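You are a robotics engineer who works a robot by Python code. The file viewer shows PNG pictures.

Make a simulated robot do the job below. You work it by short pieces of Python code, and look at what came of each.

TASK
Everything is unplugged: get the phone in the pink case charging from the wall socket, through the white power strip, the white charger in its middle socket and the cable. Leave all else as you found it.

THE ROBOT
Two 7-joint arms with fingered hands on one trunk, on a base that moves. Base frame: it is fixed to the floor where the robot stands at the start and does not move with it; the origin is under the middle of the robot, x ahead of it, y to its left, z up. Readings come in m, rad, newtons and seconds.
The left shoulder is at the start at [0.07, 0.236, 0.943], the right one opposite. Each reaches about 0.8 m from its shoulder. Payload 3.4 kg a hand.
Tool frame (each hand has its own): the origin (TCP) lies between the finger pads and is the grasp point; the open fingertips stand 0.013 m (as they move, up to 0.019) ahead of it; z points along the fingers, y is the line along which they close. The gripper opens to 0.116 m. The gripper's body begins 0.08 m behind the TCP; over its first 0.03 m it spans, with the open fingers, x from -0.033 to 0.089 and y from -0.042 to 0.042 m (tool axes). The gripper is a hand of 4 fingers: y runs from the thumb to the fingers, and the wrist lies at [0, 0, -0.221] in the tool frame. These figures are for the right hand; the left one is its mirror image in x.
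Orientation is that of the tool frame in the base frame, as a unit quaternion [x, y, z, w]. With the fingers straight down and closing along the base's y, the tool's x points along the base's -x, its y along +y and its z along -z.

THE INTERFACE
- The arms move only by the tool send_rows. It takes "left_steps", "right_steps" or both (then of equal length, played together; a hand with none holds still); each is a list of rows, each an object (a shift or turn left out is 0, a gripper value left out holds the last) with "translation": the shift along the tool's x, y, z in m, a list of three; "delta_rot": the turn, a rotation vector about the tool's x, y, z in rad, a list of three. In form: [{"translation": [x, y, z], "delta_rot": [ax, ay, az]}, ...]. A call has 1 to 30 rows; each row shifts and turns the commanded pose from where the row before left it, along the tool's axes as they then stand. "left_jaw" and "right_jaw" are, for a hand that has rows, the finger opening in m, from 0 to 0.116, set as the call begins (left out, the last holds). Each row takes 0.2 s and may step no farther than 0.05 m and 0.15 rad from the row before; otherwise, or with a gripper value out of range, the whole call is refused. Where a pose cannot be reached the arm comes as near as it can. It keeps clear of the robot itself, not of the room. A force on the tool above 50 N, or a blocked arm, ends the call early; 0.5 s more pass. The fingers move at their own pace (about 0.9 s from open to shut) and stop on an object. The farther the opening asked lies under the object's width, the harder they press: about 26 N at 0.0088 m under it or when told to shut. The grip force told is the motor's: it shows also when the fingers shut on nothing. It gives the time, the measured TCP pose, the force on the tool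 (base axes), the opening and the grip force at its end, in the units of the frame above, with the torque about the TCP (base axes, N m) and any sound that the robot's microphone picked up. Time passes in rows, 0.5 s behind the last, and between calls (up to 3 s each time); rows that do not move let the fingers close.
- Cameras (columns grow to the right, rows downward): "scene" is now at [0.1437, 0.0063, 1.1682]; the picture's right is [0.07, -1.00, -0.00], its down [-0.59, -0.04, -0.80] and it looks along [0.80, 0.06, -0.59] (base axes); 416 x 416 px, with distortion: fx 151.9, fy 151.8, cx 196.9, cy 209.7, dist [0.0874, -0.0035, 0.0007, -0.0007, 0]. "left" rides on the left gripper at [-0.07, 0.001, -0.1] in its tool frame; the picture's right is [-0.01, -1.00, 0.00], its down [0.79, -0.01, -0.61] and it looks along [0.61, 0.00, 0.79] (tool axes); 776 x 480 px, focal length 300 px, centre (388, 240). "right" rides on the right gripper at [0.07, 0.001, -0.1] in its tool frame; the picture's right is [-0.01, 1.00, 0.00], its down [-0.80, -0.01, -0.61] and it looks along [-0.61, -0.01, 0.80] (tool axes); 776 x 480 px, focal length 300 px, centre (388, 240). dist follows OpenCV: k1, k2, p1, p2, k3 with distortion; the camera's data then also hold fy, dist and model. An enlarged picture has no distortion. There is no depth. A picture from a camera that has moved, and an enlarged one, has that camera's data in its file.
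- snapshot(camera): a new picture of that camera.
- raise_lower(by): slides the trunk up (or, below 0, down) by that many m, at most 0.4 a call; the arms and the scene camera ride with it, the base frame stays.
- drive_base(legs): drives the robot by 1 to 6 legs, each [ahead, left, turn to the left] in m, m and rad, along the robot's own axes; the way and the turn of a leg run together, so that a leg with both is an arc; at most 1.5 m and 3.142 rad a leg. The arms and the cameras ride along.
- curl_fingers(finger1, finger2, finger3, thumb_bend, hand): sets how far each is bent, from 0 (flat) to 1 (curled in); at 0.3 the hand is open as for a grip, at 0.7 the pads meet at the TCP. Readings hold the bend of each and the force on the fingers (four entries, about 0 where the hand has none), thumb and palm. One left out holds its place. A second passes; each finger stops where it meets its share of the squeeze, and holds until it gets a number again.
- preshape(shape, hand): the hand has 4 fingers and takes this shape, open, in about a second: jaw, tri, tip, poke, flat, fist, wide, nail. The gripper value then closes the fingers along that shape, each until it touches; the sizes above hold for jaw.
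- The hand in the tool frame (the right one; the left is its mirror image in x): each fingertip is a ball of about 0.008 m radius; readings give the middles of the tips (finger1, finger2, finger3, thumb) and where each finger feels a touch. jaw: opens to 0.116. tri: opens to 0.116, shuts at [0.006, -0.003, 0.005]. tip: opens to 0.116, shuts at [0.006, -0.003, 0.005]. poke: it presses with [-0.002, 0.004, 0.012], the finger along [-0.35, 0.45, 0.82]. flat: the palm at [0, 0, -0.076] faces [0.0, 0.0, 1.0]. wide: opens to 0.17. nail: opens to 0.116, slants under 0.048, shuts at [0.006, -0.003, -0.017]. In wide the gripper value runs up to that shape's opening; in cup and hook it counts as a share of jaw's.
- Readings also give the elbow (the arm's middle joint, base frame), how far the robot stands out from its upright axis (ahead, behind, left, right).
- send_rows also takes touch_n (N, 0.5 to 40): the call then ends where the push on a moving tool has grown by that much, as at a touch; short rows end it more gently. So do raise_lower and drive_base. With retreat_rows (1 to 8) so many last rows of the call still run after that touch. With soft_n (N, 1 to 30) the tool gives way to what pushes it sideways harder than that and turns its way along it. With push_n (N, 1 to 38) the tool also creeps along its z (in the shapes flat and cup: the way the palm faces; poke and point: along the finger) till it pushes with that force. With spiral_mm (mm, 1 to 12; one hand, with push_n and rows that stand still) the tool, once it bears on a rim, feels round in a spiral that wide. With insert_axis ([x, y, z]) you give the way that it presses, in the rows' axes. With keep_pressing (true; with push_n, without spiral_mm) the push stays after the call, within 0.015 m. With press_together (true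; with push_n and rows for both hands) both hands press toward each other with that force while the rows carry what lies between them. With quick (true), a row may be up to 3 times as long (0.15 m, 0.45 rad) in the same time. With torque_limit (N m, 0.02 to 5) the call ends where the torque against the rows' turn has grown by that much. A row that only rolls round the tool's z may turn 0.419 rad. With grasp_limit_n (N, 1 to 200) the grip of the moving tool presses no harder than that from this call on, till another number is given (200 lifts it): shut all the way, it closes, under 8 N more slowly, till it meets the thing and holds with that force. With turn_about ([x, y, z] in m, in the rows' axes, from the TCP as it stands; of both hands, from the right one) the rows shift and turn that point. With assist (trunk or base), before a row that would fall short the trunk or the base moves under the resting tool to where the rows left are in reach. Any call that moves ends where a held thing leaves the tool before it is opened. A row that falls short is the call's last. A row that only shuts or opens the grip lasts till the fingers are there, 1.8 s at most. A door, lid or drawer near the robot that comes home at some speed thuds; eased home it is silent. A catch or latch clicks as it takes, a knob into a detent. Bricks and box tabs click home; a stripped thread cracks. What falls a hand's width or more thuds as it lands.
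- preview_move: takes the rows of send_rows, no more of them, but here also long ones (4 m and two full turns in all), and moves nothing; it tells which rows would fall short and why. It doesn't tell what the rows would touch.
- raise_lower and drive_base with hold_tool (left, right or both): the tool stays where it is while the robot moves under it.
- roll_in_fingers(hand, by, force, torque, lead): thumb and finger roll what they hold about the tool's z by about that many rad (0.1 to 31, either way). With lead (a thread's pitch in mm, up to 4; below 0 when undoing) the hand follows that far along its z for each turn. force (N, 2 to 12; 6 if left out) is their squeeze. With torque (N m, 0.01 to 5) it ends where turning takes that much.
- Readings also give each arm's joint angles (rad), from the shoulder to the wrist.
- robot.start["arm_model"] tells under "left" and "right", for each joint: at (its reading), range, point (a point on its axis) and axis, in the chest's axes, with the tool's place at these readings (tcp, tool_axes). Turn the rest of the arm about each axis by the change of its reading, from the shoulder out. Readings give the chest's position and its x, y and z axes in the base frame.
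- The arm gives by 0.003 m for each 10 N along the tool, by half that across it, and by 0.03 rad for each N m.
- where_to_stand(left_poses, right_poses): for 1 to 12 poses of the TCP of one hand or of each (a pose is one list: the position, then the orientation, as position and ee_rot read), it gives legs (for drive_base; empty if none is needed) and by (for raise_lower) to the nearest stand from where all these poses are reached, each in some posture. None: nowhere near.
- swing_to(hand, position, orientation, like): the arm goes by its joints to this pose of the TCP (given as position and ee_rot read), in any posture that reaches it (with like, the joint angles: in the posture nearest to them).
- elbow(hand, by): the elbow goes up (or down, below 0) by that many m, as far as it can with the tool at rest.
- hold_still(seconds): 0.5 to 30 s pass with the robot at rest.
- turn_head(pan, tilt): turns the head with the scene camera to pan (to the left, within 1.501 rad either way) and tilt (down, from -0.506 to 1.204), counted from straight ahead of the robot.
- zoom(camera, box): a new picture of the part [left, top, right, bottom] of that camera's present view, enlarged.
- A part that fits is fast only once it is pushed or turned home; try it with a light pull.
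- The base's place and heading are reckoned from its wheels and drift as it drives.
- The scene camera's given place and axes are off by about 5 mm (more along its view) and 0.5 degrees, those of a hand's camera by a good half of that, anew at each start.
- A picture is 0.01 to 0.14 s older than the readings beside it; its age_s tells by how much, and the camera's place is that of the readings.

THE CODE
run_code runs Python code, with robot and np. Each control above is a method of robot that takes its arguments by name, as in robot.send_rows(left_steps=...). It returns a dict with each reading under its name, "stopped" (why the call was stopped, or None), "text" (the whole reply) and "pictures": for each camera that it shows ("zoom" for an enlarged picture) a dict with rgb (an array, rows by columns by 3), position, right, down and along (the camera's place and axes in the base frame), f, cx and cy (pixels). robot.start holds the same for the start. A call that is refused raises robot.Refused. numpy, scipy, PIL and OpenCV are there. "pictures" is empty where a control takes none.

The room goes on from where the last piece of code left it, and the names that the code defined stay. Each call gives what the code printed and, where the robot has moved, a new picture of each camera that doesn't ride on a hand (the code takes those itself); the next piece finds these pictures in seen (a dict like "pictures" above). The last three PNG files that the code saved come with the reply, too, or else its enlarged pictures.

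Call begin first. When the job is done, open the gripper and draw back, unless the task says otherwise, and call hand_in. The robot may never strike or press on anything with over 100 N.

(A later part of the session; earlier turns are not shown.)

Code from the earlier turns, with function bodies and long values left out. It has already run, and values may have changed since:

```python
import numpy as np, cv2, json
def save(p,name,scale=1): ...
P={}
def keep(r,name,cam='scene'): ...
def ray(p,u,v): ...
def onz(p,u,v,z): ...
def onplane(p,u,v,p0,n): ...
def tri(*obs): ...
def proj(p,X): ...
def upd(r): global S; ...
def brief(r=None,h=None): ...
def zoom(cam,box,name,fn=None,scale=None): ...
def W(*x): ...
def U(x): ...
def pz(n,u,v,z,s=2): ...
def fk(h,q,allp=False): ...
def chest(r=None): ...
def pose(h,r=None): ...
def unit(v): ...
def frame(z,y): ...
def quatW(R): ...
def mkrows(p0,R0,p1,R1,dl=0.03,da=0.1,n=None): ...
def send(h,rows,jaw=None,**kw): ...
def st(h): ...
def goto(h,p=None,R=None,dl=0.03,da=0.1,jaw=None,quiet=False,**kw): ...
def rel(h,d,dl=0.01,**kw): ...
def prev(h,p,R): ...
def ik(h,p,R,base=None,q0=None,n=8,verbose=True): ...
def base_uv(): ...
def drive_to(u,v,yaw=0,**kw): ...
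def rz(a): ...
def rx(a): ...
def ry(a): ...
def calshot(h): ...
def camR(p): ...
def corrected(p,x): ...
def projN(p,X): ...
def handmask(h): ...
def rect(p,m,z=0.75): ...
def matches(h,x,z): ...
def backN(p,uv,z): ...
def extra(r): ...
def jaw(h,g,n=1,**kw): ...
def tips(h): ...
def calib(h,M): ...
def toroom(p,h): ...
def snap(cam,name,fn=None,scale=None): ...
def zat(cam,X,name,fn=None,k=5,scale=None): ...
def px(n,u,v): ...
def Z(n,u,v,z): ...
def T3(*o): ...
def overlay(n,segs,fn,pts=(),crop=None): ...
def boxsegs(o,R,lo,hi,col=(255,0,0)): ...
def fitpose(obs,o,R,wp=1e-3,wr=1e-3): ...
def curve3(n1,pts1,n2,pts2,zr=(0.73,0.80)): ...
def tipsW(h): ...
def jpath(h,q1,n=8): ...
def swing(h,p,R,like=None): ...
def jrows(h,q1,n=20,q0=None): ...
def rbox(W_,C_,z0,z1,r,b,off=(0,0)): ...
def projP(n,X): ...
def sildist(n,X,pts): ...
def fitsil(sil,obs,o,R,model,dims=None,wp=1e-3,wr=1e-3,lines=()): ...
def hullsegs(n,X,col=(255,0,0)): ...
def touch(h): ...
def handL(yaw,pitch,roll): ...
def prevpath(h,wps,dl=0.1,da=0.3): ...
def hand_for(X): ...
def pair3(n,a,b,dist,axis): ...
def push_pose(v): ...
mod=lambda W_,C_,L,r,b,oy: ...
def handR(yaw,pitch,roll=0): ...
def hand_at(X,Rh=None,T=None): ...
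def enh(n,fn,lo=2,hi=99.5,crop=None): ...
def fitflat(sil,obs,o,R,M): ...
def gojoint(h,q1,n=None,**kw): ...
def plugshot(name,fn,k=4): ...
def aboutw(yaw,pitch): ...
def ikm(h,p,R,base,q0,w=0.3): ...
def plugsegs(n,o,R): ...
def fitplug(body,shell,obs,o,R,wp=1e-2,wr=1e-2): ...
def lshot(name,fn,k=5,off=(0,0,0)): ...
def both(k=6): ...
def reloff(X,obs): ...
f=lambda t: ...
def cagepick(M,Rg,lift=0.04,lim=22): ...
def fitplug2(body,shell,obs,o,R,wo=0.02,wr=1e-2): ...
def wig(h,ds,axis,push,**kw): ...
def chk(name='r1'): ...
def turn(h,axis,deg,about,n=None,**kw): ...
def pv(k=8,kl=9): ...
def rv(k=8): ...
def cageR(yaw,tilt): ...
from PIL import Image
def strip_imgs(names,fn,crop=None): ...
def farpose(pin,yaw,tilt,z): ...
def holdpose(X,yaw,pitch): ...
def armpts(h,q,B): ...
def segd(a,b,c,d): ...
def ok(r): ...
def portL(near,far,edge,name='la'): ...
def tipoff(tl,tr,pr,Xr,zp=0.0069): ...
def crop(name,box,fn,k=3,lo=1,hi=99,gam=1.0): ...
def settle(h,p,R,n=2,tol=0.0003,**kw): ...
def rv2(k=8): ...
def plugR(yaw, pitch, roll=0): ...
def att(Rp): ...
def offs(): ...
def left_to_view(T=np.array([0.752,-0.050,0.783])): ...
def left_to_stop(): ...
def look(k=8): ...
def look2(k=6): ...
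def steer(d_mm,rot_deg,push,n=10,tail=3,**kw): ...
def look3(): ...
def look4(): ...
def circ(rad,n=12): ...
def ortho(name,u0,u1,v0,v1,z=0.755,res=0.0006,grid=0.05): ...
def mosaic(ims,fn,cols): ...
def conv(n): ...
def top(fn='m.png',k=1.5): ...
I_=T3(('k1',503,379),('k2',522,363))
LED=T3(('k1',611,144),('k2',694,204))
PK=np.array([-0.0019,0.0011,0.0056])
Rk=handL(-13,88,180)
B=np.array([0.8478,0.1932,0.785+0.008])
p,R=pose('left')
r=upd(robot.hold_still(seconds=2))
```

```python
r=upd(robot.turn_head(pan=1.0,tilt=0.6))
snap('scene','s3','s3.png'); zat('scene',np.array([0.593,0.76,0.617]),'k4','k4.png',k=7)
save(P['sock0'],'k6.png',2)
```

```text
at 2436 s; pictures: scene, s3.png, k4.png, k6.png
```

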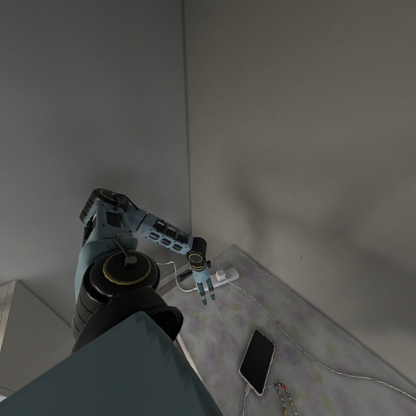

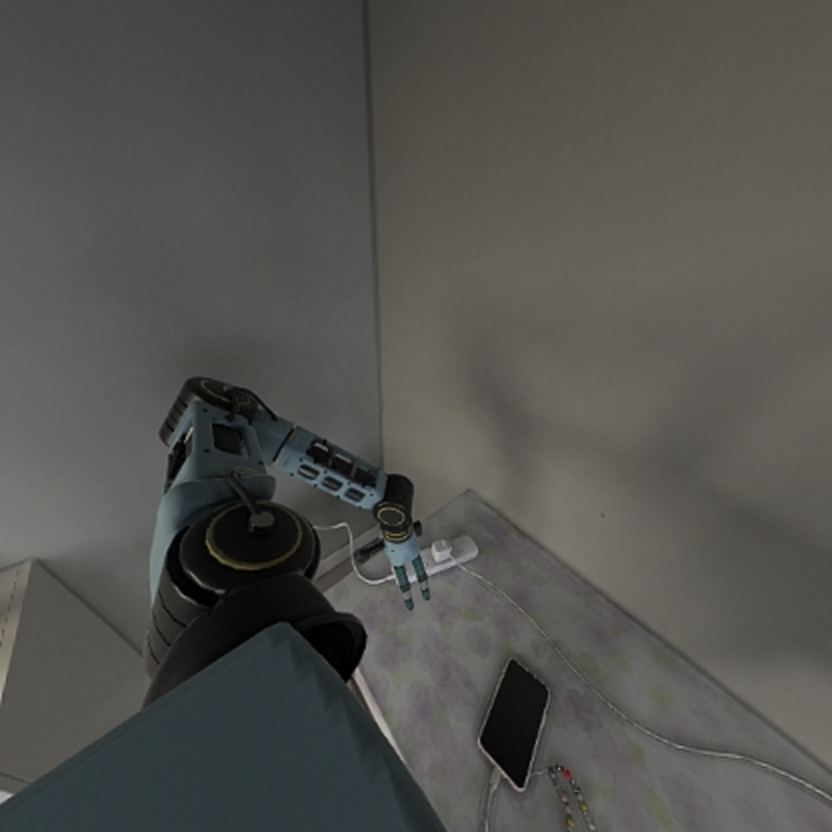

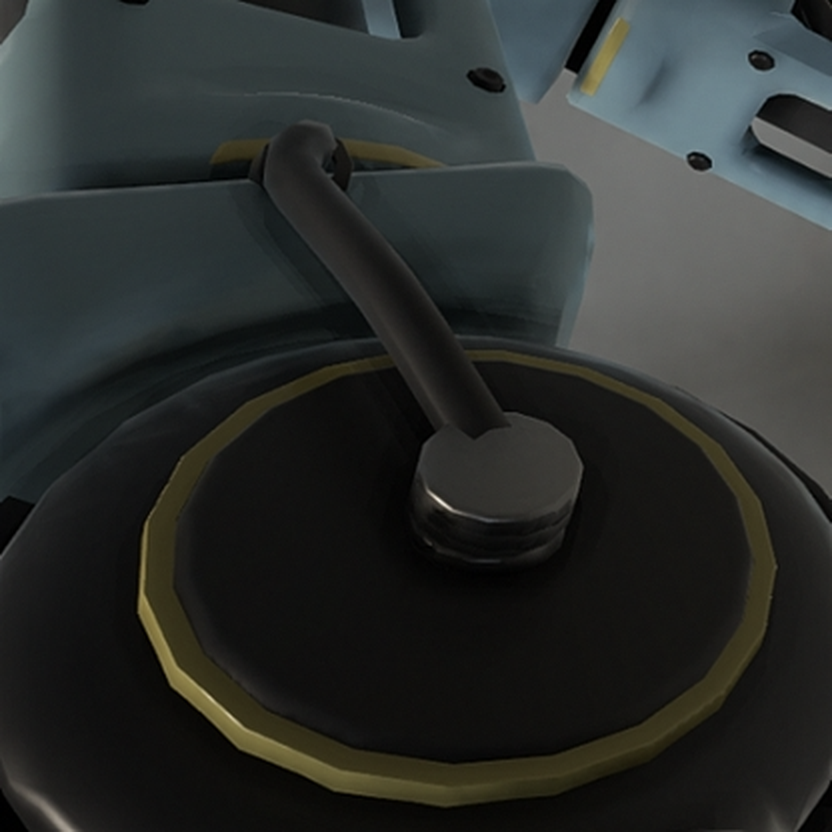

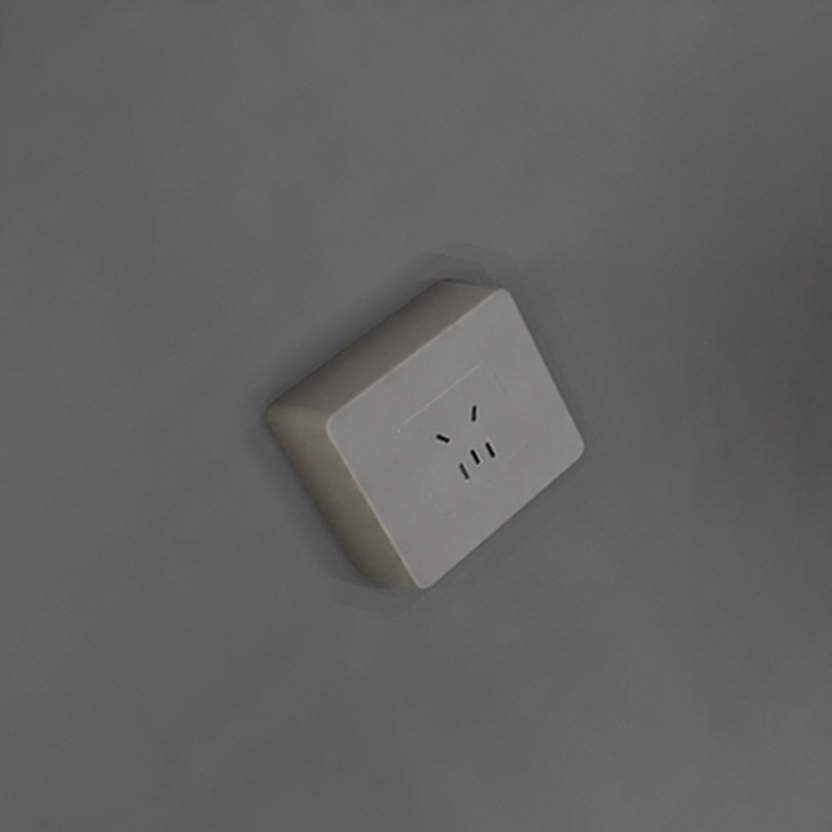

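```python
r=upd(robot.turn_head(pan=0.0,tilt=0.9))
WS=np.array([0.593,0.74,0.617])
wps=[([0.80,0.20,0.93],handL(40,80,180)),([0.74,0.34,0.90],handL(108,70,180))]
prevpath('left',wps)
for p_,R_ in wps:
    r=goto('left',p_,R_,dl=0.025,da=0.1,quiet=True); print(ok(r))
    if not ok(r): break
st('left'); snap('left','l0','l0.png'); zat('left',WS,'k5','k5.png',k=6); enh('k5','k5.png',0.5,99.8)
```

```text
7 every row is in reach
True
True
left p [0.7396 0.3394 0.8989] z [-0.103  0.326 -0.94 ] y [0.952 0.307 0.003] F [ 0.5 -0.3 -0.6] T [-0.01 -0.02 -0.04] gap 0.1147 gf 0.1 ff [0.0, 0.0, 0.0, 0.0, 0.0, 0.0] j [1.185, 1.909, -1.848, 2.091, 1.026, -1.169, 0.747]
at 2443 s; pictures: scene, l0.png, k5.png
```

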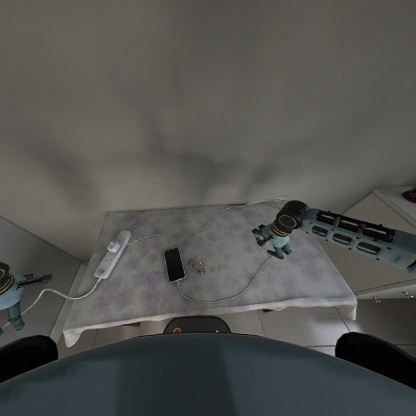

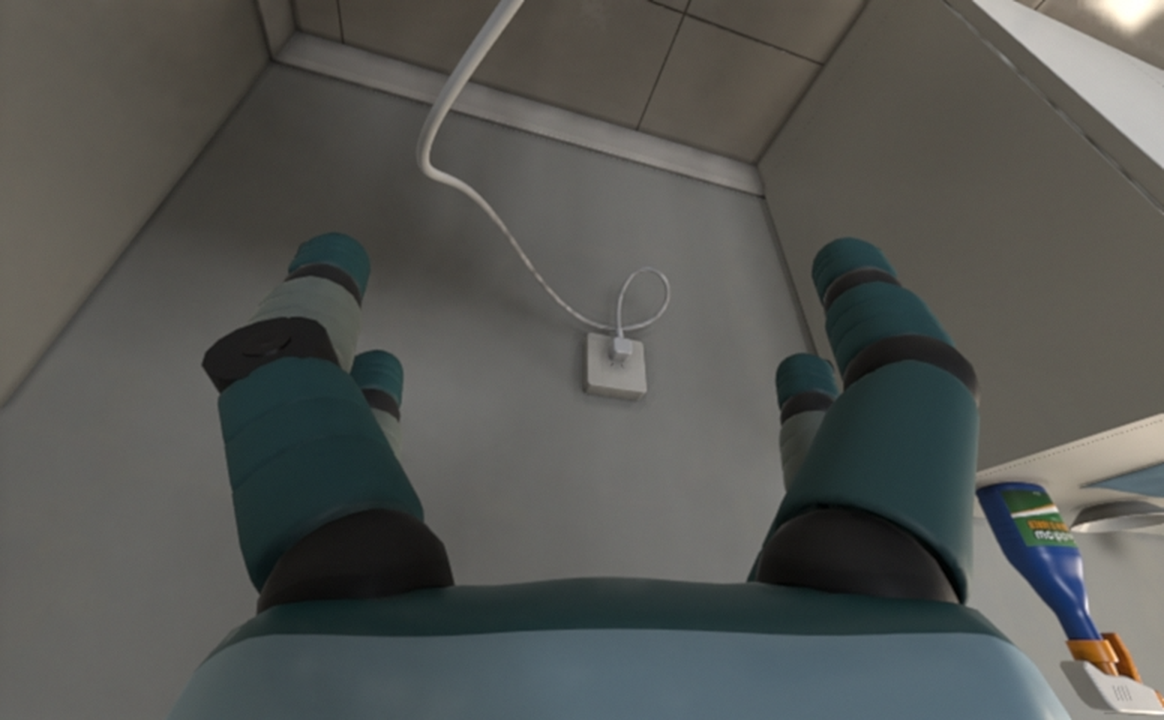

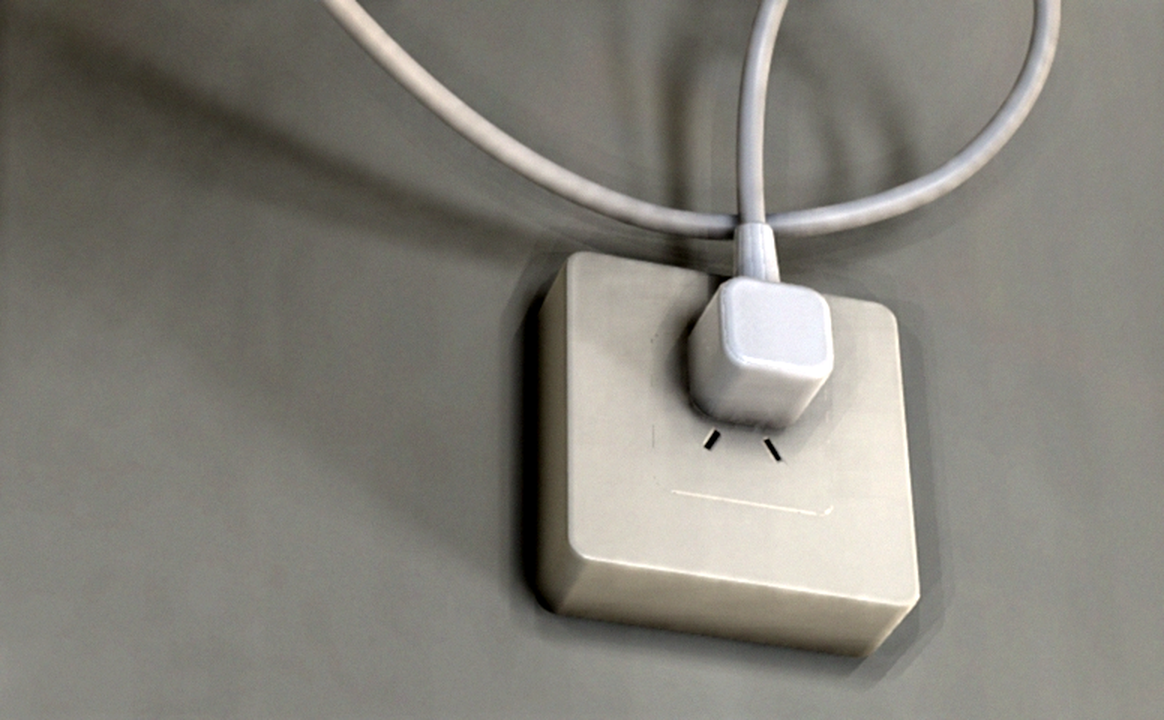

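```python
def reddest(n):
    a=P[n]['rgb'].astype(float); s=a[...,0]-0.5*(a[...,1]+a[...,2]); m=s>0.6*s.max(); ys,xs=np.nonzero(m); y,x=int(ys.mean()),int(xs.mean())
    return a[m].mean(0).round(0), a[y-3:y+4,x+45:x+55].mean((0,1)).round(0)
for n in ('k1','k2','k3'): print(n,reddest(n))
zat('left',WS+[0,-0.01,-0.005],'k6','k6.png',k=14); enh('k6','k6.png',0.5,99.8)
zat('scene',np.array([0.848,0.199,0.783]),'k4','k4.png',k=12)
```

```text
k1 (array([73., 21., 18.]), array([148., 146., 144.]))
k2 (array([67., 18., 15.]), array([138., 137., 134.]))
k3 (array([53., 10.,  8.]), array([112., 111., 110.]))
at 2443 s; pictures: k6.png, k4.png
```

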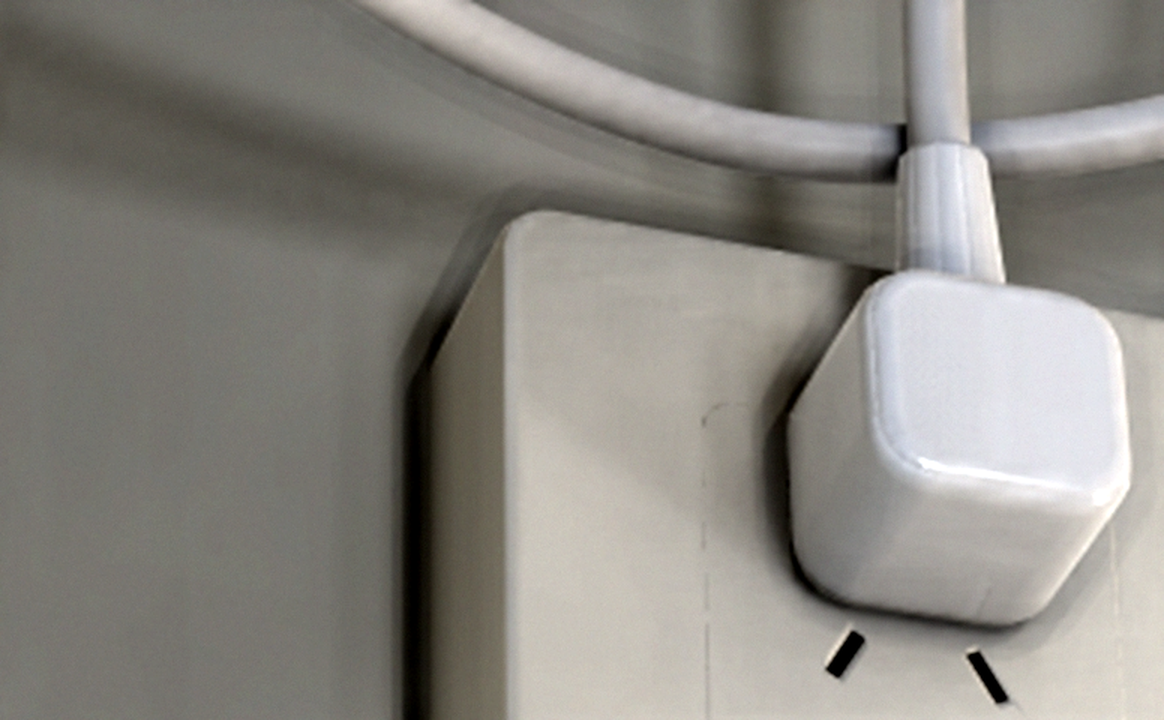

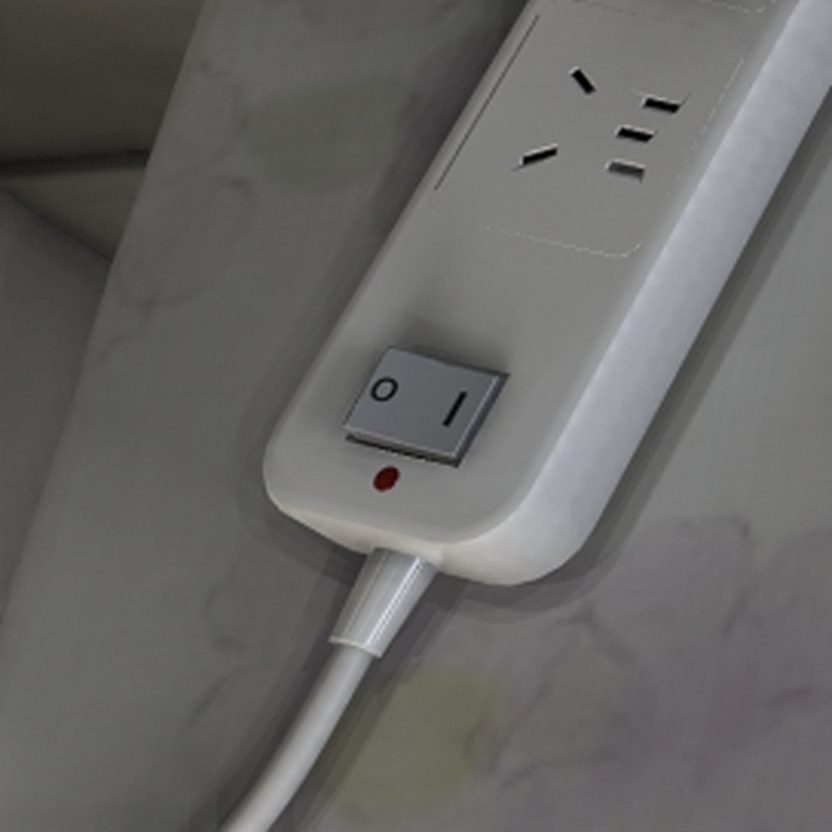

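```python
near=[]
for k,p in P.items():
    try:
        d=WS-np.array(p['position']); dist=np.linalg.norm(d); c=d@np.array(p['along'])/dist
        if dist<0.6 and c>0.9: near.append((k,round(dist,2),np.array(p['position']).round(2).tolist(),int(p['f'])))
    except Exception as e: pass
for x in near: print(x)
```

```text
('w2_full', np.float64(0.23), [0.59, 0.55, 0.74], 299)
('w2', np.float64(0.23), [0.59, 0.55, 0.74], 898)
('w4_full', np.float64(0.16), [0.59, 0.6, 0.69], 299)
('w4', np.float64(0.16), [0.59, 0.6, 0.69], 1499)
('w5_full', np.float64(0.15), [0.59, 0.61, 0.7], 299)
('w5', np.float64(0.15), [0.59, 0.61, 0.7], 1790)
('w6_full', np.float64(0.17), [0.59, 0.6, 0.71], 299)
('w6', np.float64(0.17), [0.59, 0.6, 0.71], 899)
('w7_full', np.float64(0.21), [0.59, 0.71, 0.82], 299)
('w7', np.float64(0.21), [0.59, 0.71, 0.82], 1499)
('w8', np.float64(0.21), [0.59, 0.71, 0.82], 299)
at 2443 s; pictures: none, as the robot has not moved
```

```python
enh('w7','k5.png',0.5,99.8); enh('w6','k6.png',0.5,99.8)
```

```text
at 2443 s; pictures: k5.png, k6.png
```

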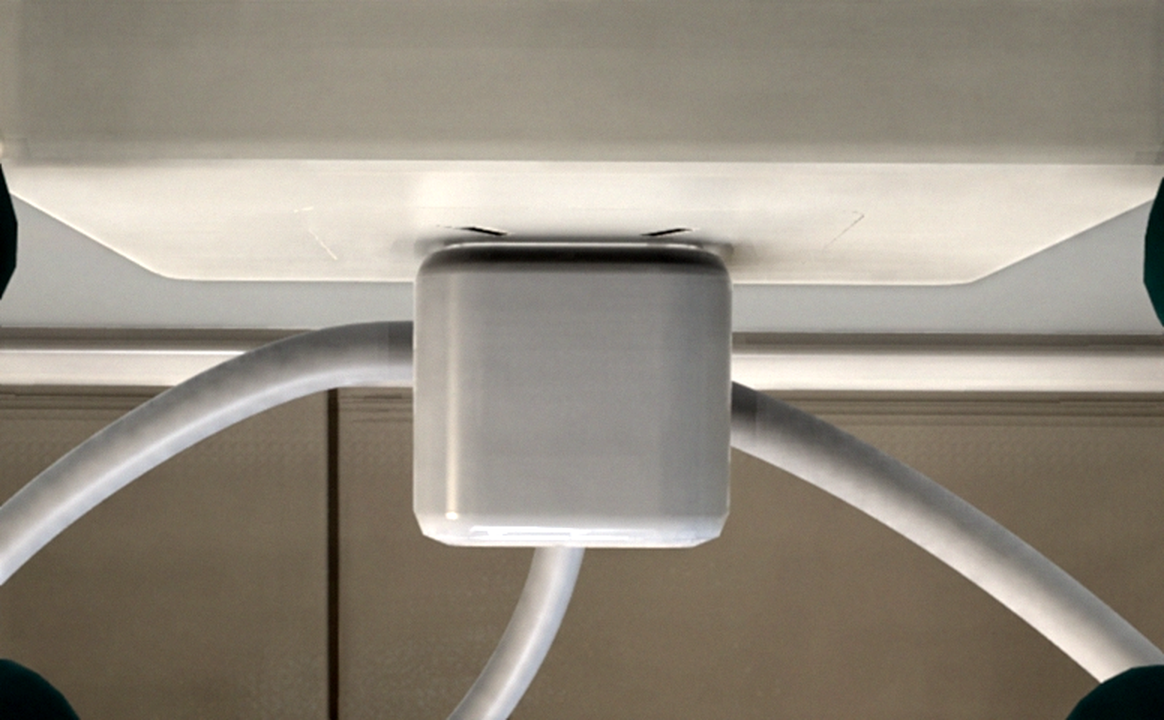

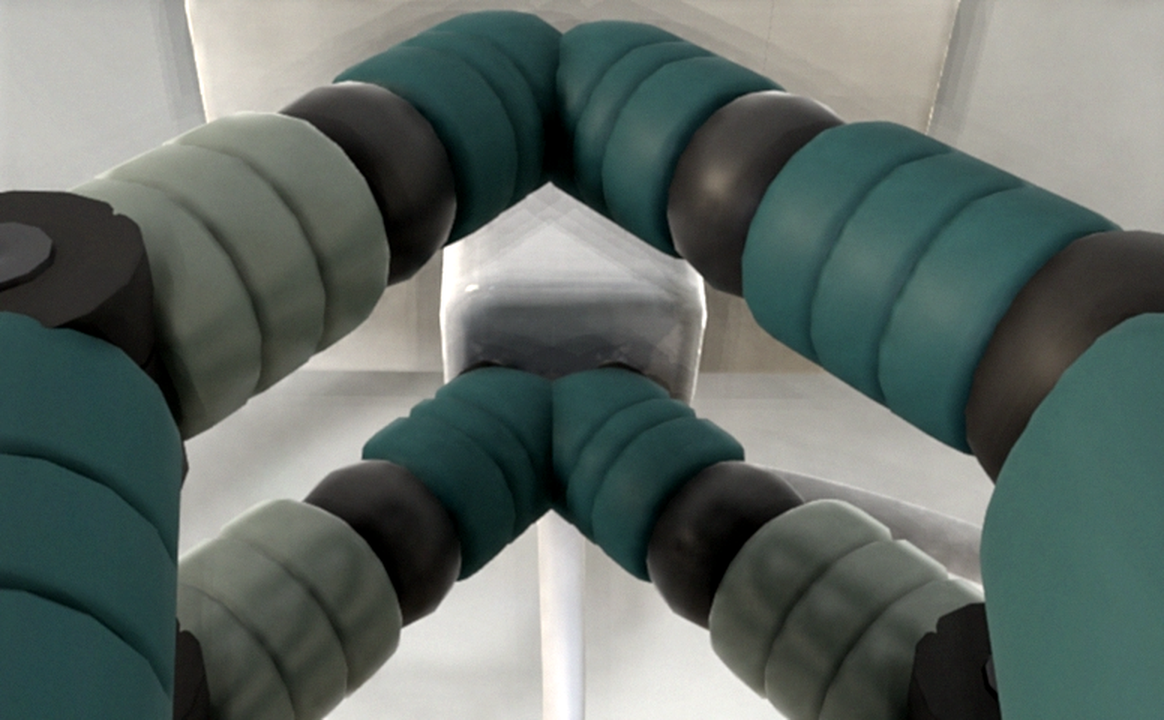

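```python
ims=[]
for pan,tilt in [(1.5,0.1),(0.7,0.0),(-0.7,0.0),(-1.5,0.1)]:
    r=upd(robot.turn_head(pan=pan,tilt=tilt)); p=snap('scene','pan%d'%len(ims))
    a=np.clip(p['rgb'].astype(float)*1.5,0,255).astype(np.uint8); ims.append(Image.fromarray(a).resize((700,700),Image.LANCZOS))
mosaic(ims,'m.png',2)
r=upd(robot.turn_head(pan=0.0,tilt=0.9))
ims=[Image.fromarray(np.clip(P[n]['rgb'].astype(float)*1.4,0,255).astype(np.uint8)).resize((700,700),Image.LANCZOS) for n in ('sL','sR')]
mosaic(ims,'m2.png',2)
```

```text
at 2452 s; pictures: scene, m.png, m2.png
```

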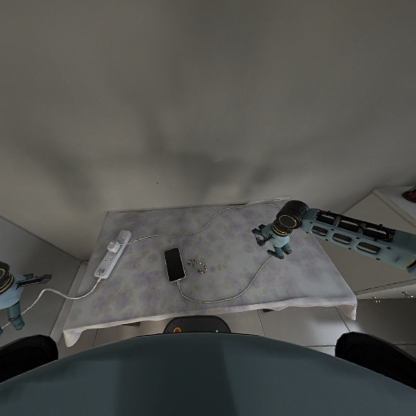

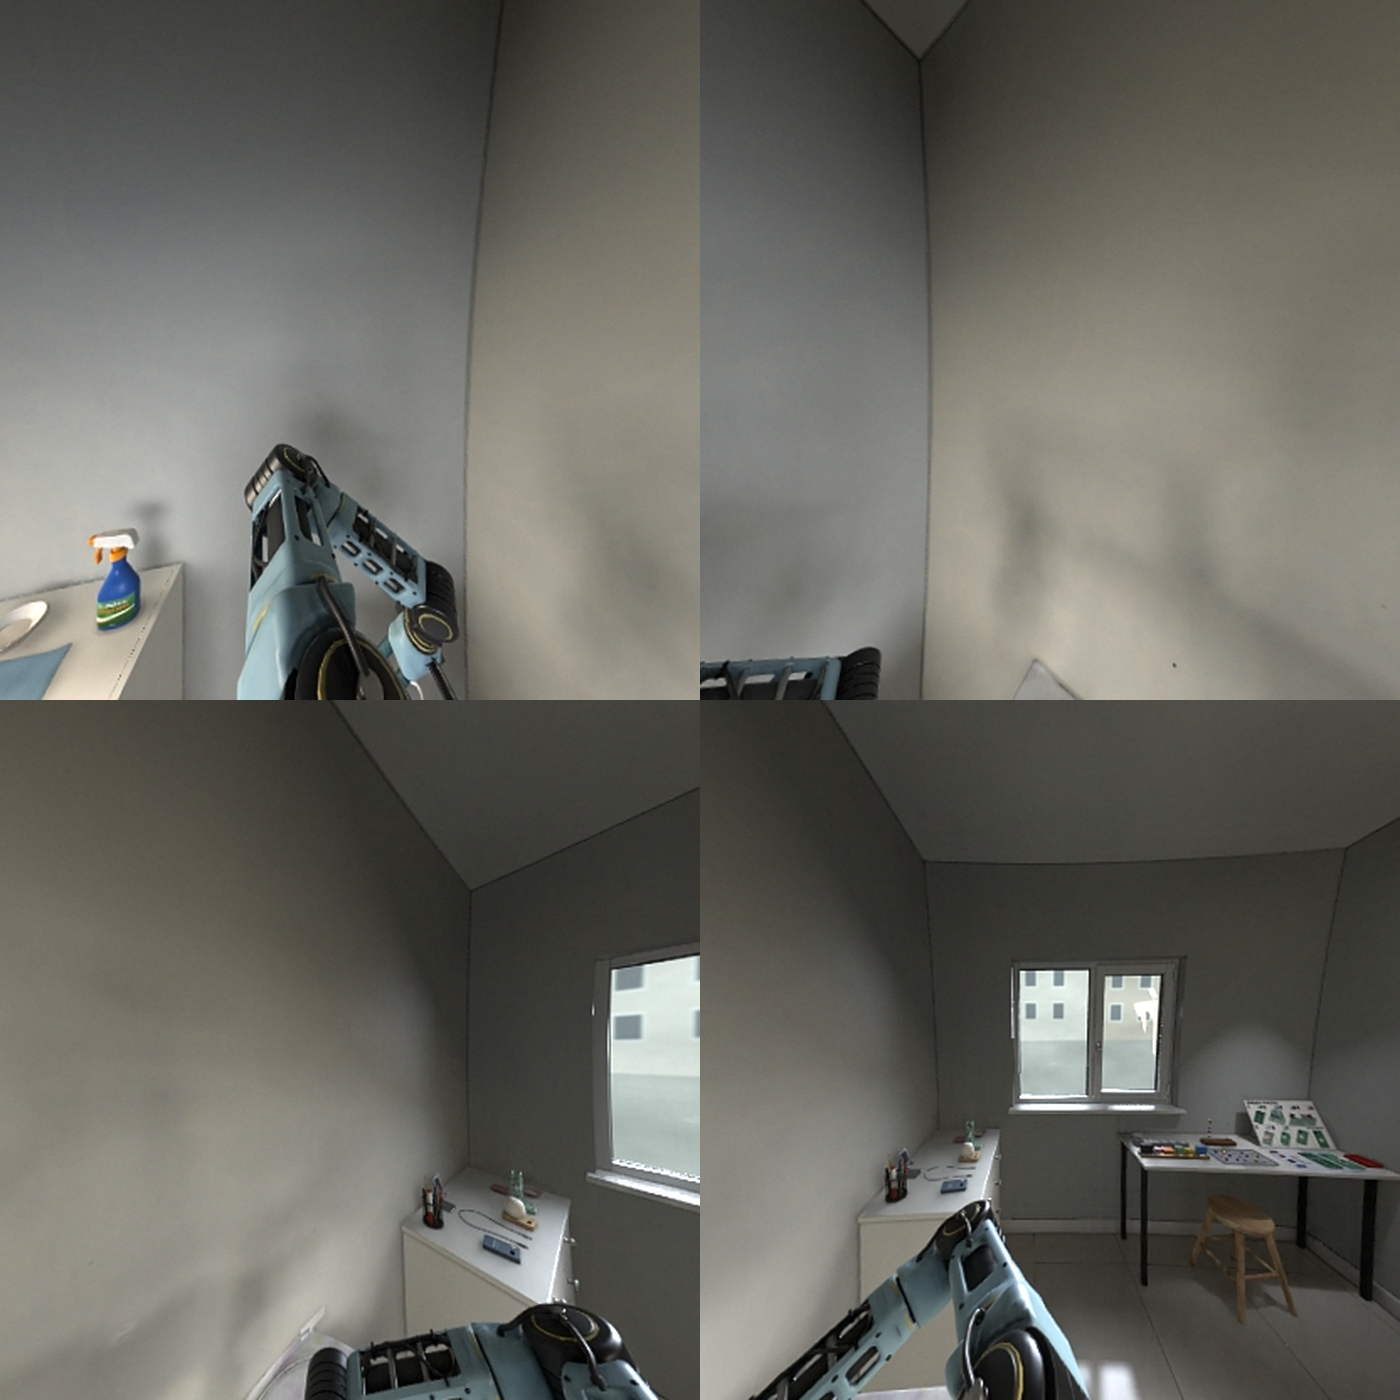

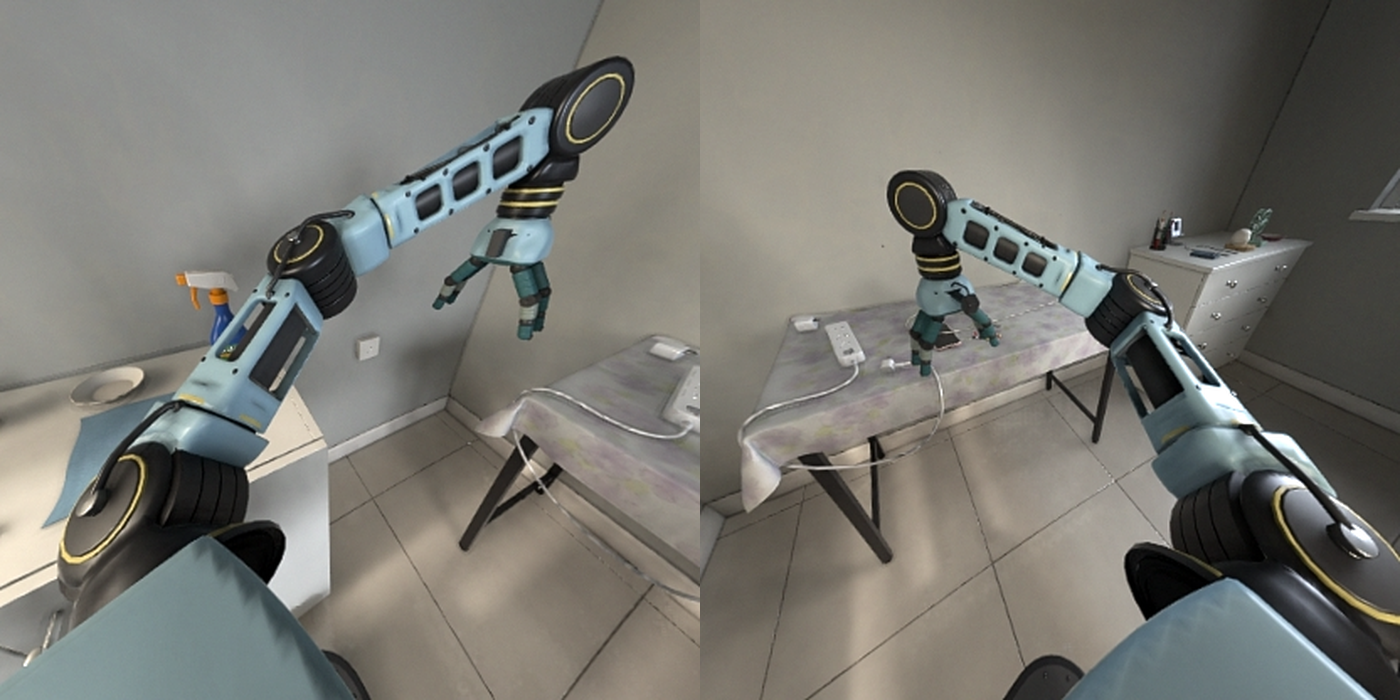

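```python
wps=[([0.80,0.22,0.93],handL(40,80,180)),([0.85,0.195,0.86],handL(-13,72,180))]
for p_,R_ in wps:
    r=goto('left',p_,R_,dl=0.025,da=0.1,quiet=True,jaw=0.076); print(ok(r))
    if not ok(r): break
st('left'); snap('left','l0','l0.png'); ortho('l0',0.70,1.10,0.02,0.34,z=0.779,res=0.0005,grid=0.02).save('m.png')
```

```text
True
True
left p [0.8504 0.196  0.8599] z [ 0.299 -0.062 -0.952] y [-0.221 -0.975 -0.006] F [-0.3  0.6  0.8] T [0.01 0.   0.  ] gap 0.0761 gf 0.0 ff [0.0, 0.0, 0.0, 0.0, 0.0, 0.0] j [1.044, 1.681, -1.819, 2.084, 0.981, -0.602, -1.065]
at 2458 s; pictures: scene, l0.png, m.png
```

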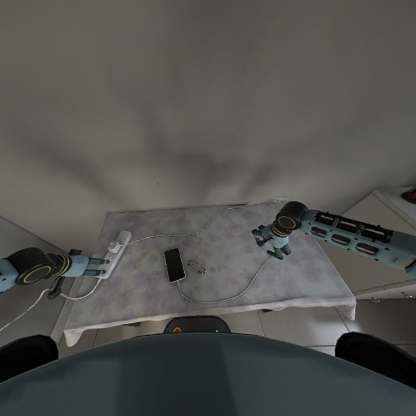

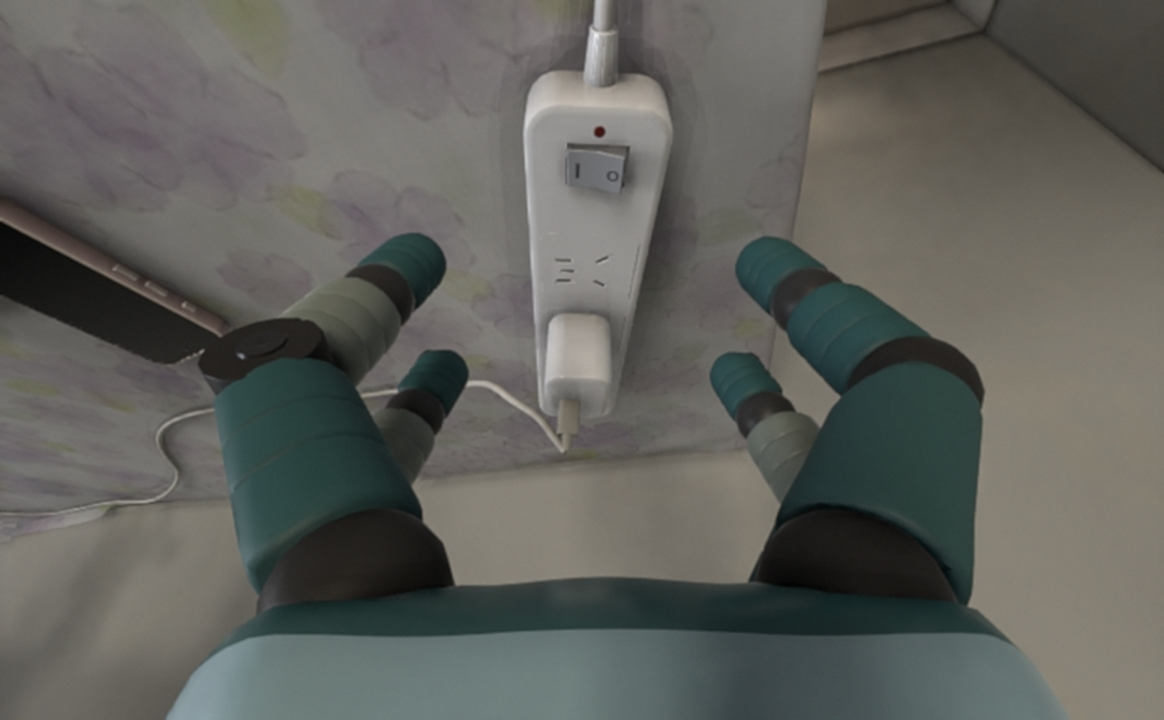

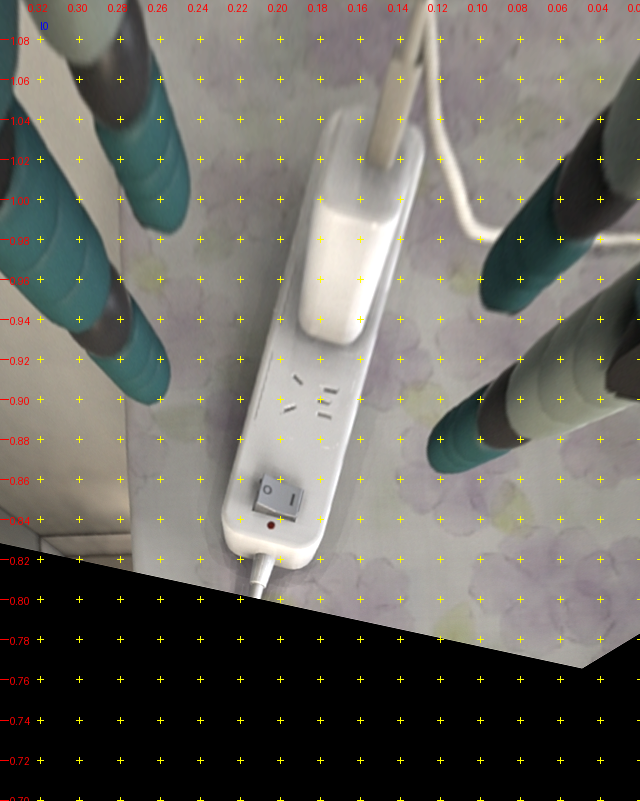

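```python
Rs=handL(-14,74,180); G=np.array([0.860,0.1985,0.7735])
r=goto('left',G+[0,0,0.03],Rs,dl=0.012,quiet=True,touch_n=4); print(ok(r))
if ok(r): r=goto('left',G,Rs,dl=0.004,touch_n=3)
snap('left','l0','l0.png')
if ok(r):
    r=jaw('left',0.058,3,grasp_limit_n=6); r=jaw('left',0.040,5,grasp_limit_n=10); st('left'); touch('left'); snap('left','l1','l1.png')
```

```text
True
left p [0.859  0.1975 0.7721] z [ 0.266 -0.074 -0.961] y [-0.242 -0.97   0.008] F [-0.6  0.6  0.1] T [-0.02 -0.04  0.  ] gap 0.0761 gf 0.2 ff [0.0, 0.1, 0.0, 0.1, 0.0, 0.0] j [0.922, 1.408, -1.871, 1.777, 0.92, -0.442, -0.988]
   err [-0.001  -0.001  -0.0014] [-0.008  0.002 -0.   ]
left p [0.859  0.1975 0.7719] z [ 0.266 -0.074 -0.961] y [-0.242 -0.97   0.008] F [-0.   0.7  0.3] T [-0.03  0.01 -0.02] gap 0.0494 gf 10.3 ff [8.6, 8.8, 8.6, 0.0, 9.1, 0.0] j [0.922, 1.408, -1.871, 1.777, 0.918, -0.442, -0.988]
['left_touch: [[-0.018, 0.0271, 0.0044], [0.0192, 0.0272, 0.0041], [0.0178, -0.0276, 0.0043], [-0.0191, -0.0276, 0.0038]]']
at 2466 s; pictures: scene, l0.png, l1.png
```

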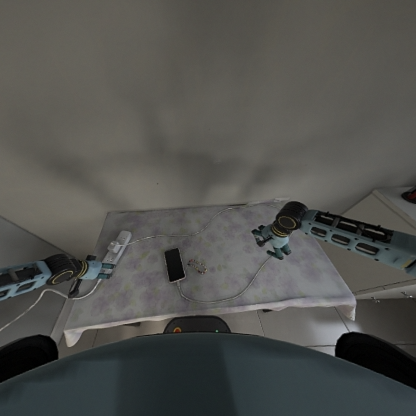

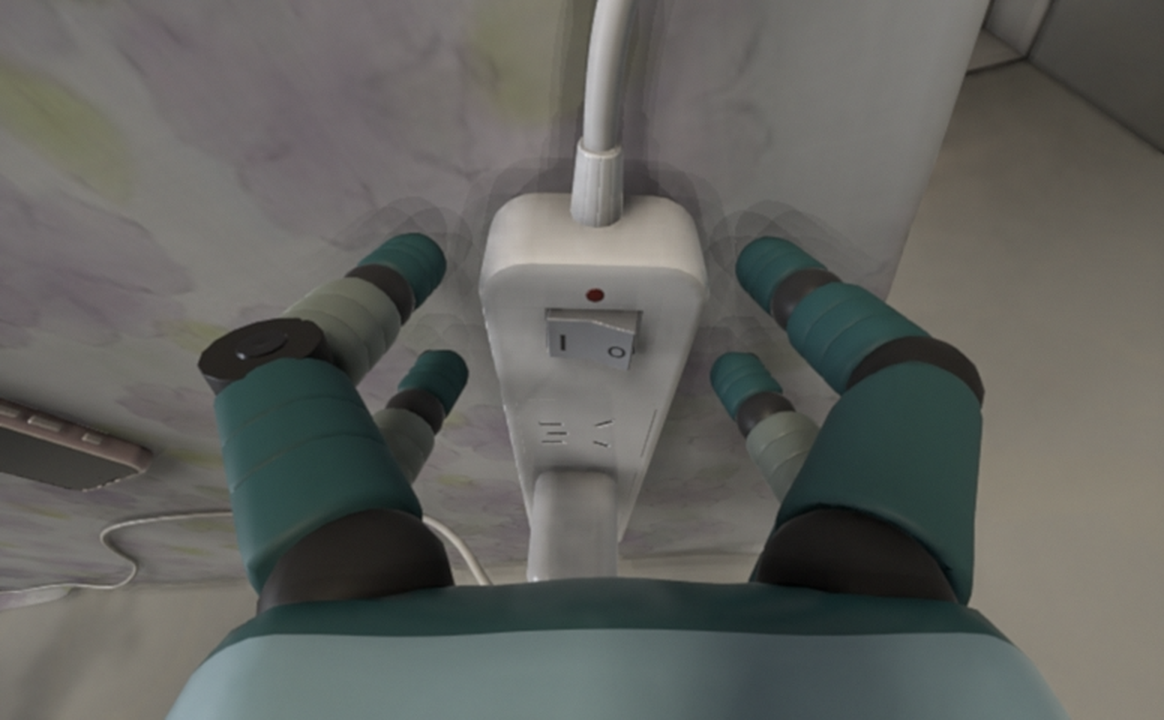

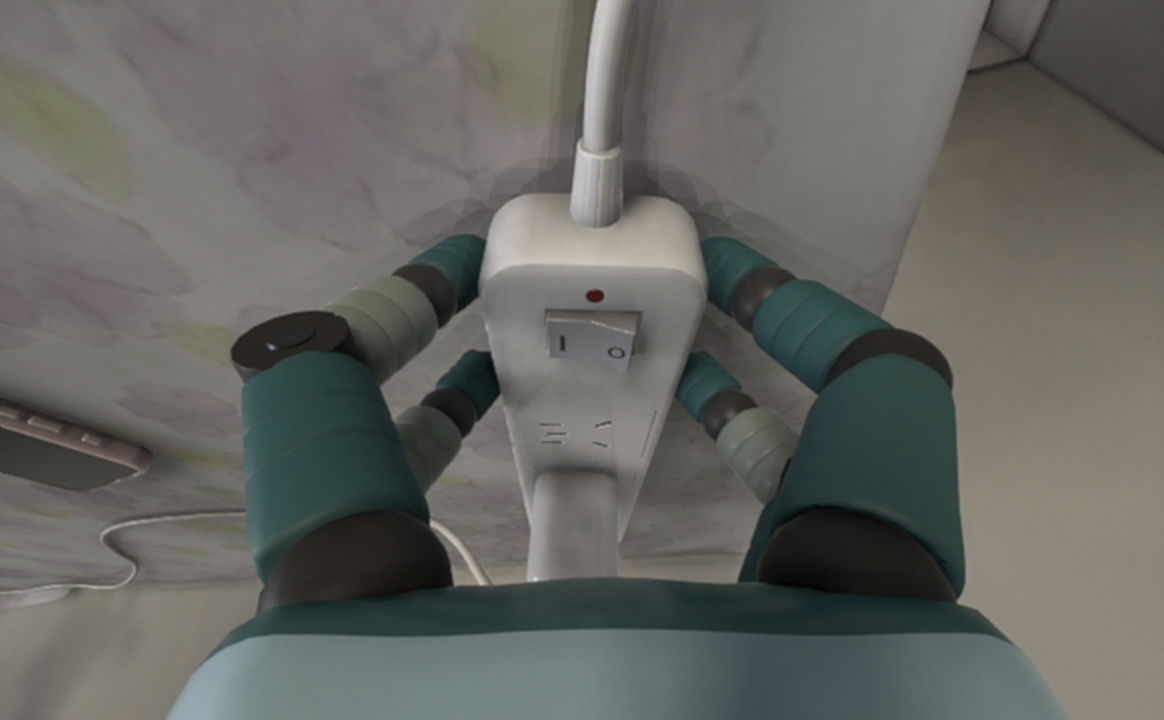

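```python
pl,Rl=pose('left')
r=goto('left',[0.849,0.124,pl[2]+0.0005],rz(24.5)@Rl,dl=0.004,da=0.025,touch_n=8)
r=upd(robot.hold_still(seconds=1.5)); st('left'); top()
```

```text
left p [0.8494 0.1249 0.7725] z [ 0.27   0.045 -0.962] y [ 0.178 -0.984  0.004] F [0.5 2.4 0.2] T [-0.02 -0.01 -0.12] gap 0.0494 gf 10.7 ff [8.3, 8.8, 9.1, 0.1, 10.1, 0.0] j [0.869, 1.271, -1.834, 1.958, 0.506, -0.778, -0.101]
   err [0.0004 0.0009 0.0001] [ 0.003  0.003 -0.004]
left p [0.8495 0.125  0.7725] z [ 0.27   0.045 -0.962] y [ 0.178 -0.984  0.004] F [-0.3  2.6 -0.1] T [ 0.01  0.01 -0.08] gap 0.0494 gf 10.3 ff [8.4, 8.8, 8.9, 0.0, 10.1, 0.0] j [0.869, 1.272, -1.834, 1.958, 0.506, -0.777, -0.101]
at 2472 s; pictures: scene, m.png
```

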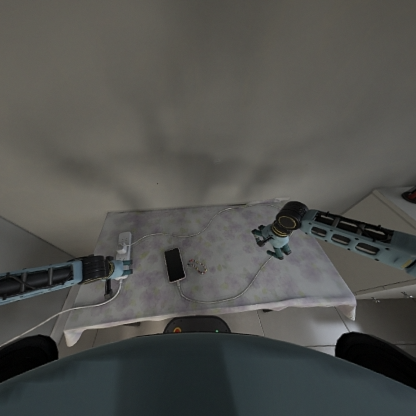

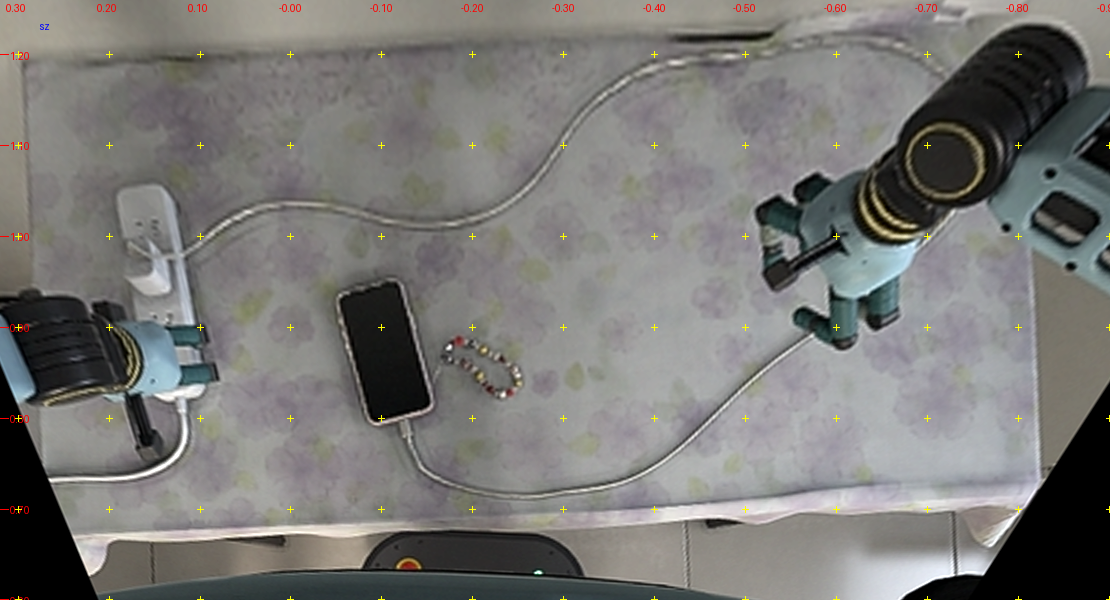

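```python
def fmean(h,t=1.5):
    r=upd(robot.hold_still(seconds=t)); return U(np.array(r[h+'_force'])).round(2),U(np.array(r[h+'_torque'])).round(3)
for k in range(4):
    pl,Rl=pose('left')
    r=goto('left',pl+[0,0.006,0],rz(-1.8)@Rl,dl=0.002,da=0.01,quiet=True)
    print(pose('left')[0].round(4),fmean('left'))
```

```text
[0.8492 0.1317 0.7718] (array([-1.02,  0.52, -0.4 ]), array([-0.01 , -0.002, -0.09 ]))
[0.8497 0.1357 0.7734] (array([ 0.44,  0.9 , -0.3 ]), array([-0.014, -0.033, -0.08 ]))
[0.8501 0.1414 0.7728] (array([0.39, 0.08, 0.8 ]), array([ 0.008,  0.012, -0.05 ]))
[0.8494 0.1464 0.7737] (array([-0.39,  0.94,  0.6 ]), array([-0.008, -0.012, -0.07 ]))
at 2483 s; pictures: scene
```

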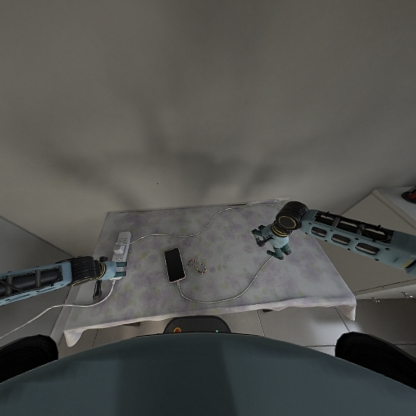

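```python
pl,Rl=pose('left')
r=goto('left',[0.828,0.150,0.7725],Rl,dl=0.003,da=0.01,quiet=True); print(pose('left')[0].round(4),fmean('left',2))
for k in range(3):
    pl,Rl=pose('left')
    r=goto('left',[0.828,pl[1]+0.007,0.7725],rz(-2.0)@Rl,dl=0.002,da=0.01,quiet=True)
    R_=pose('left')[1]; print(pose('left')[0].round(4),'yaw',np.degrees(np.arctan2(R_[1,0],R_[0,0])).round(1),fmean('left',2))
top()
```

```text
[0.8282 0.1522 0.7722] (array([-0.  , -0.51, -0.8 ]), array([-0.02 , -0.004, -0.06 ]))
[0.8286 0.1598 0.7719] yaw 1.4 (array([-0.4 , -0.59,  0.1 ]), array([ 0.006, -0.029, -0.11 ]))
[0.8271 0.167  0.7726] yaw -0.6 (array([ 0.69,  0.13, -0.4 ]), array([-0.01 , -0.002, -0.09 ]))
[0.8268 0.1729 0.7729] yaw -2.5 (array([-0.32, -0.98, -0.8 ]), array([ 0.014, -0.018, -0.08 ]))
at 2496 s; pictures: scene, m.png
```

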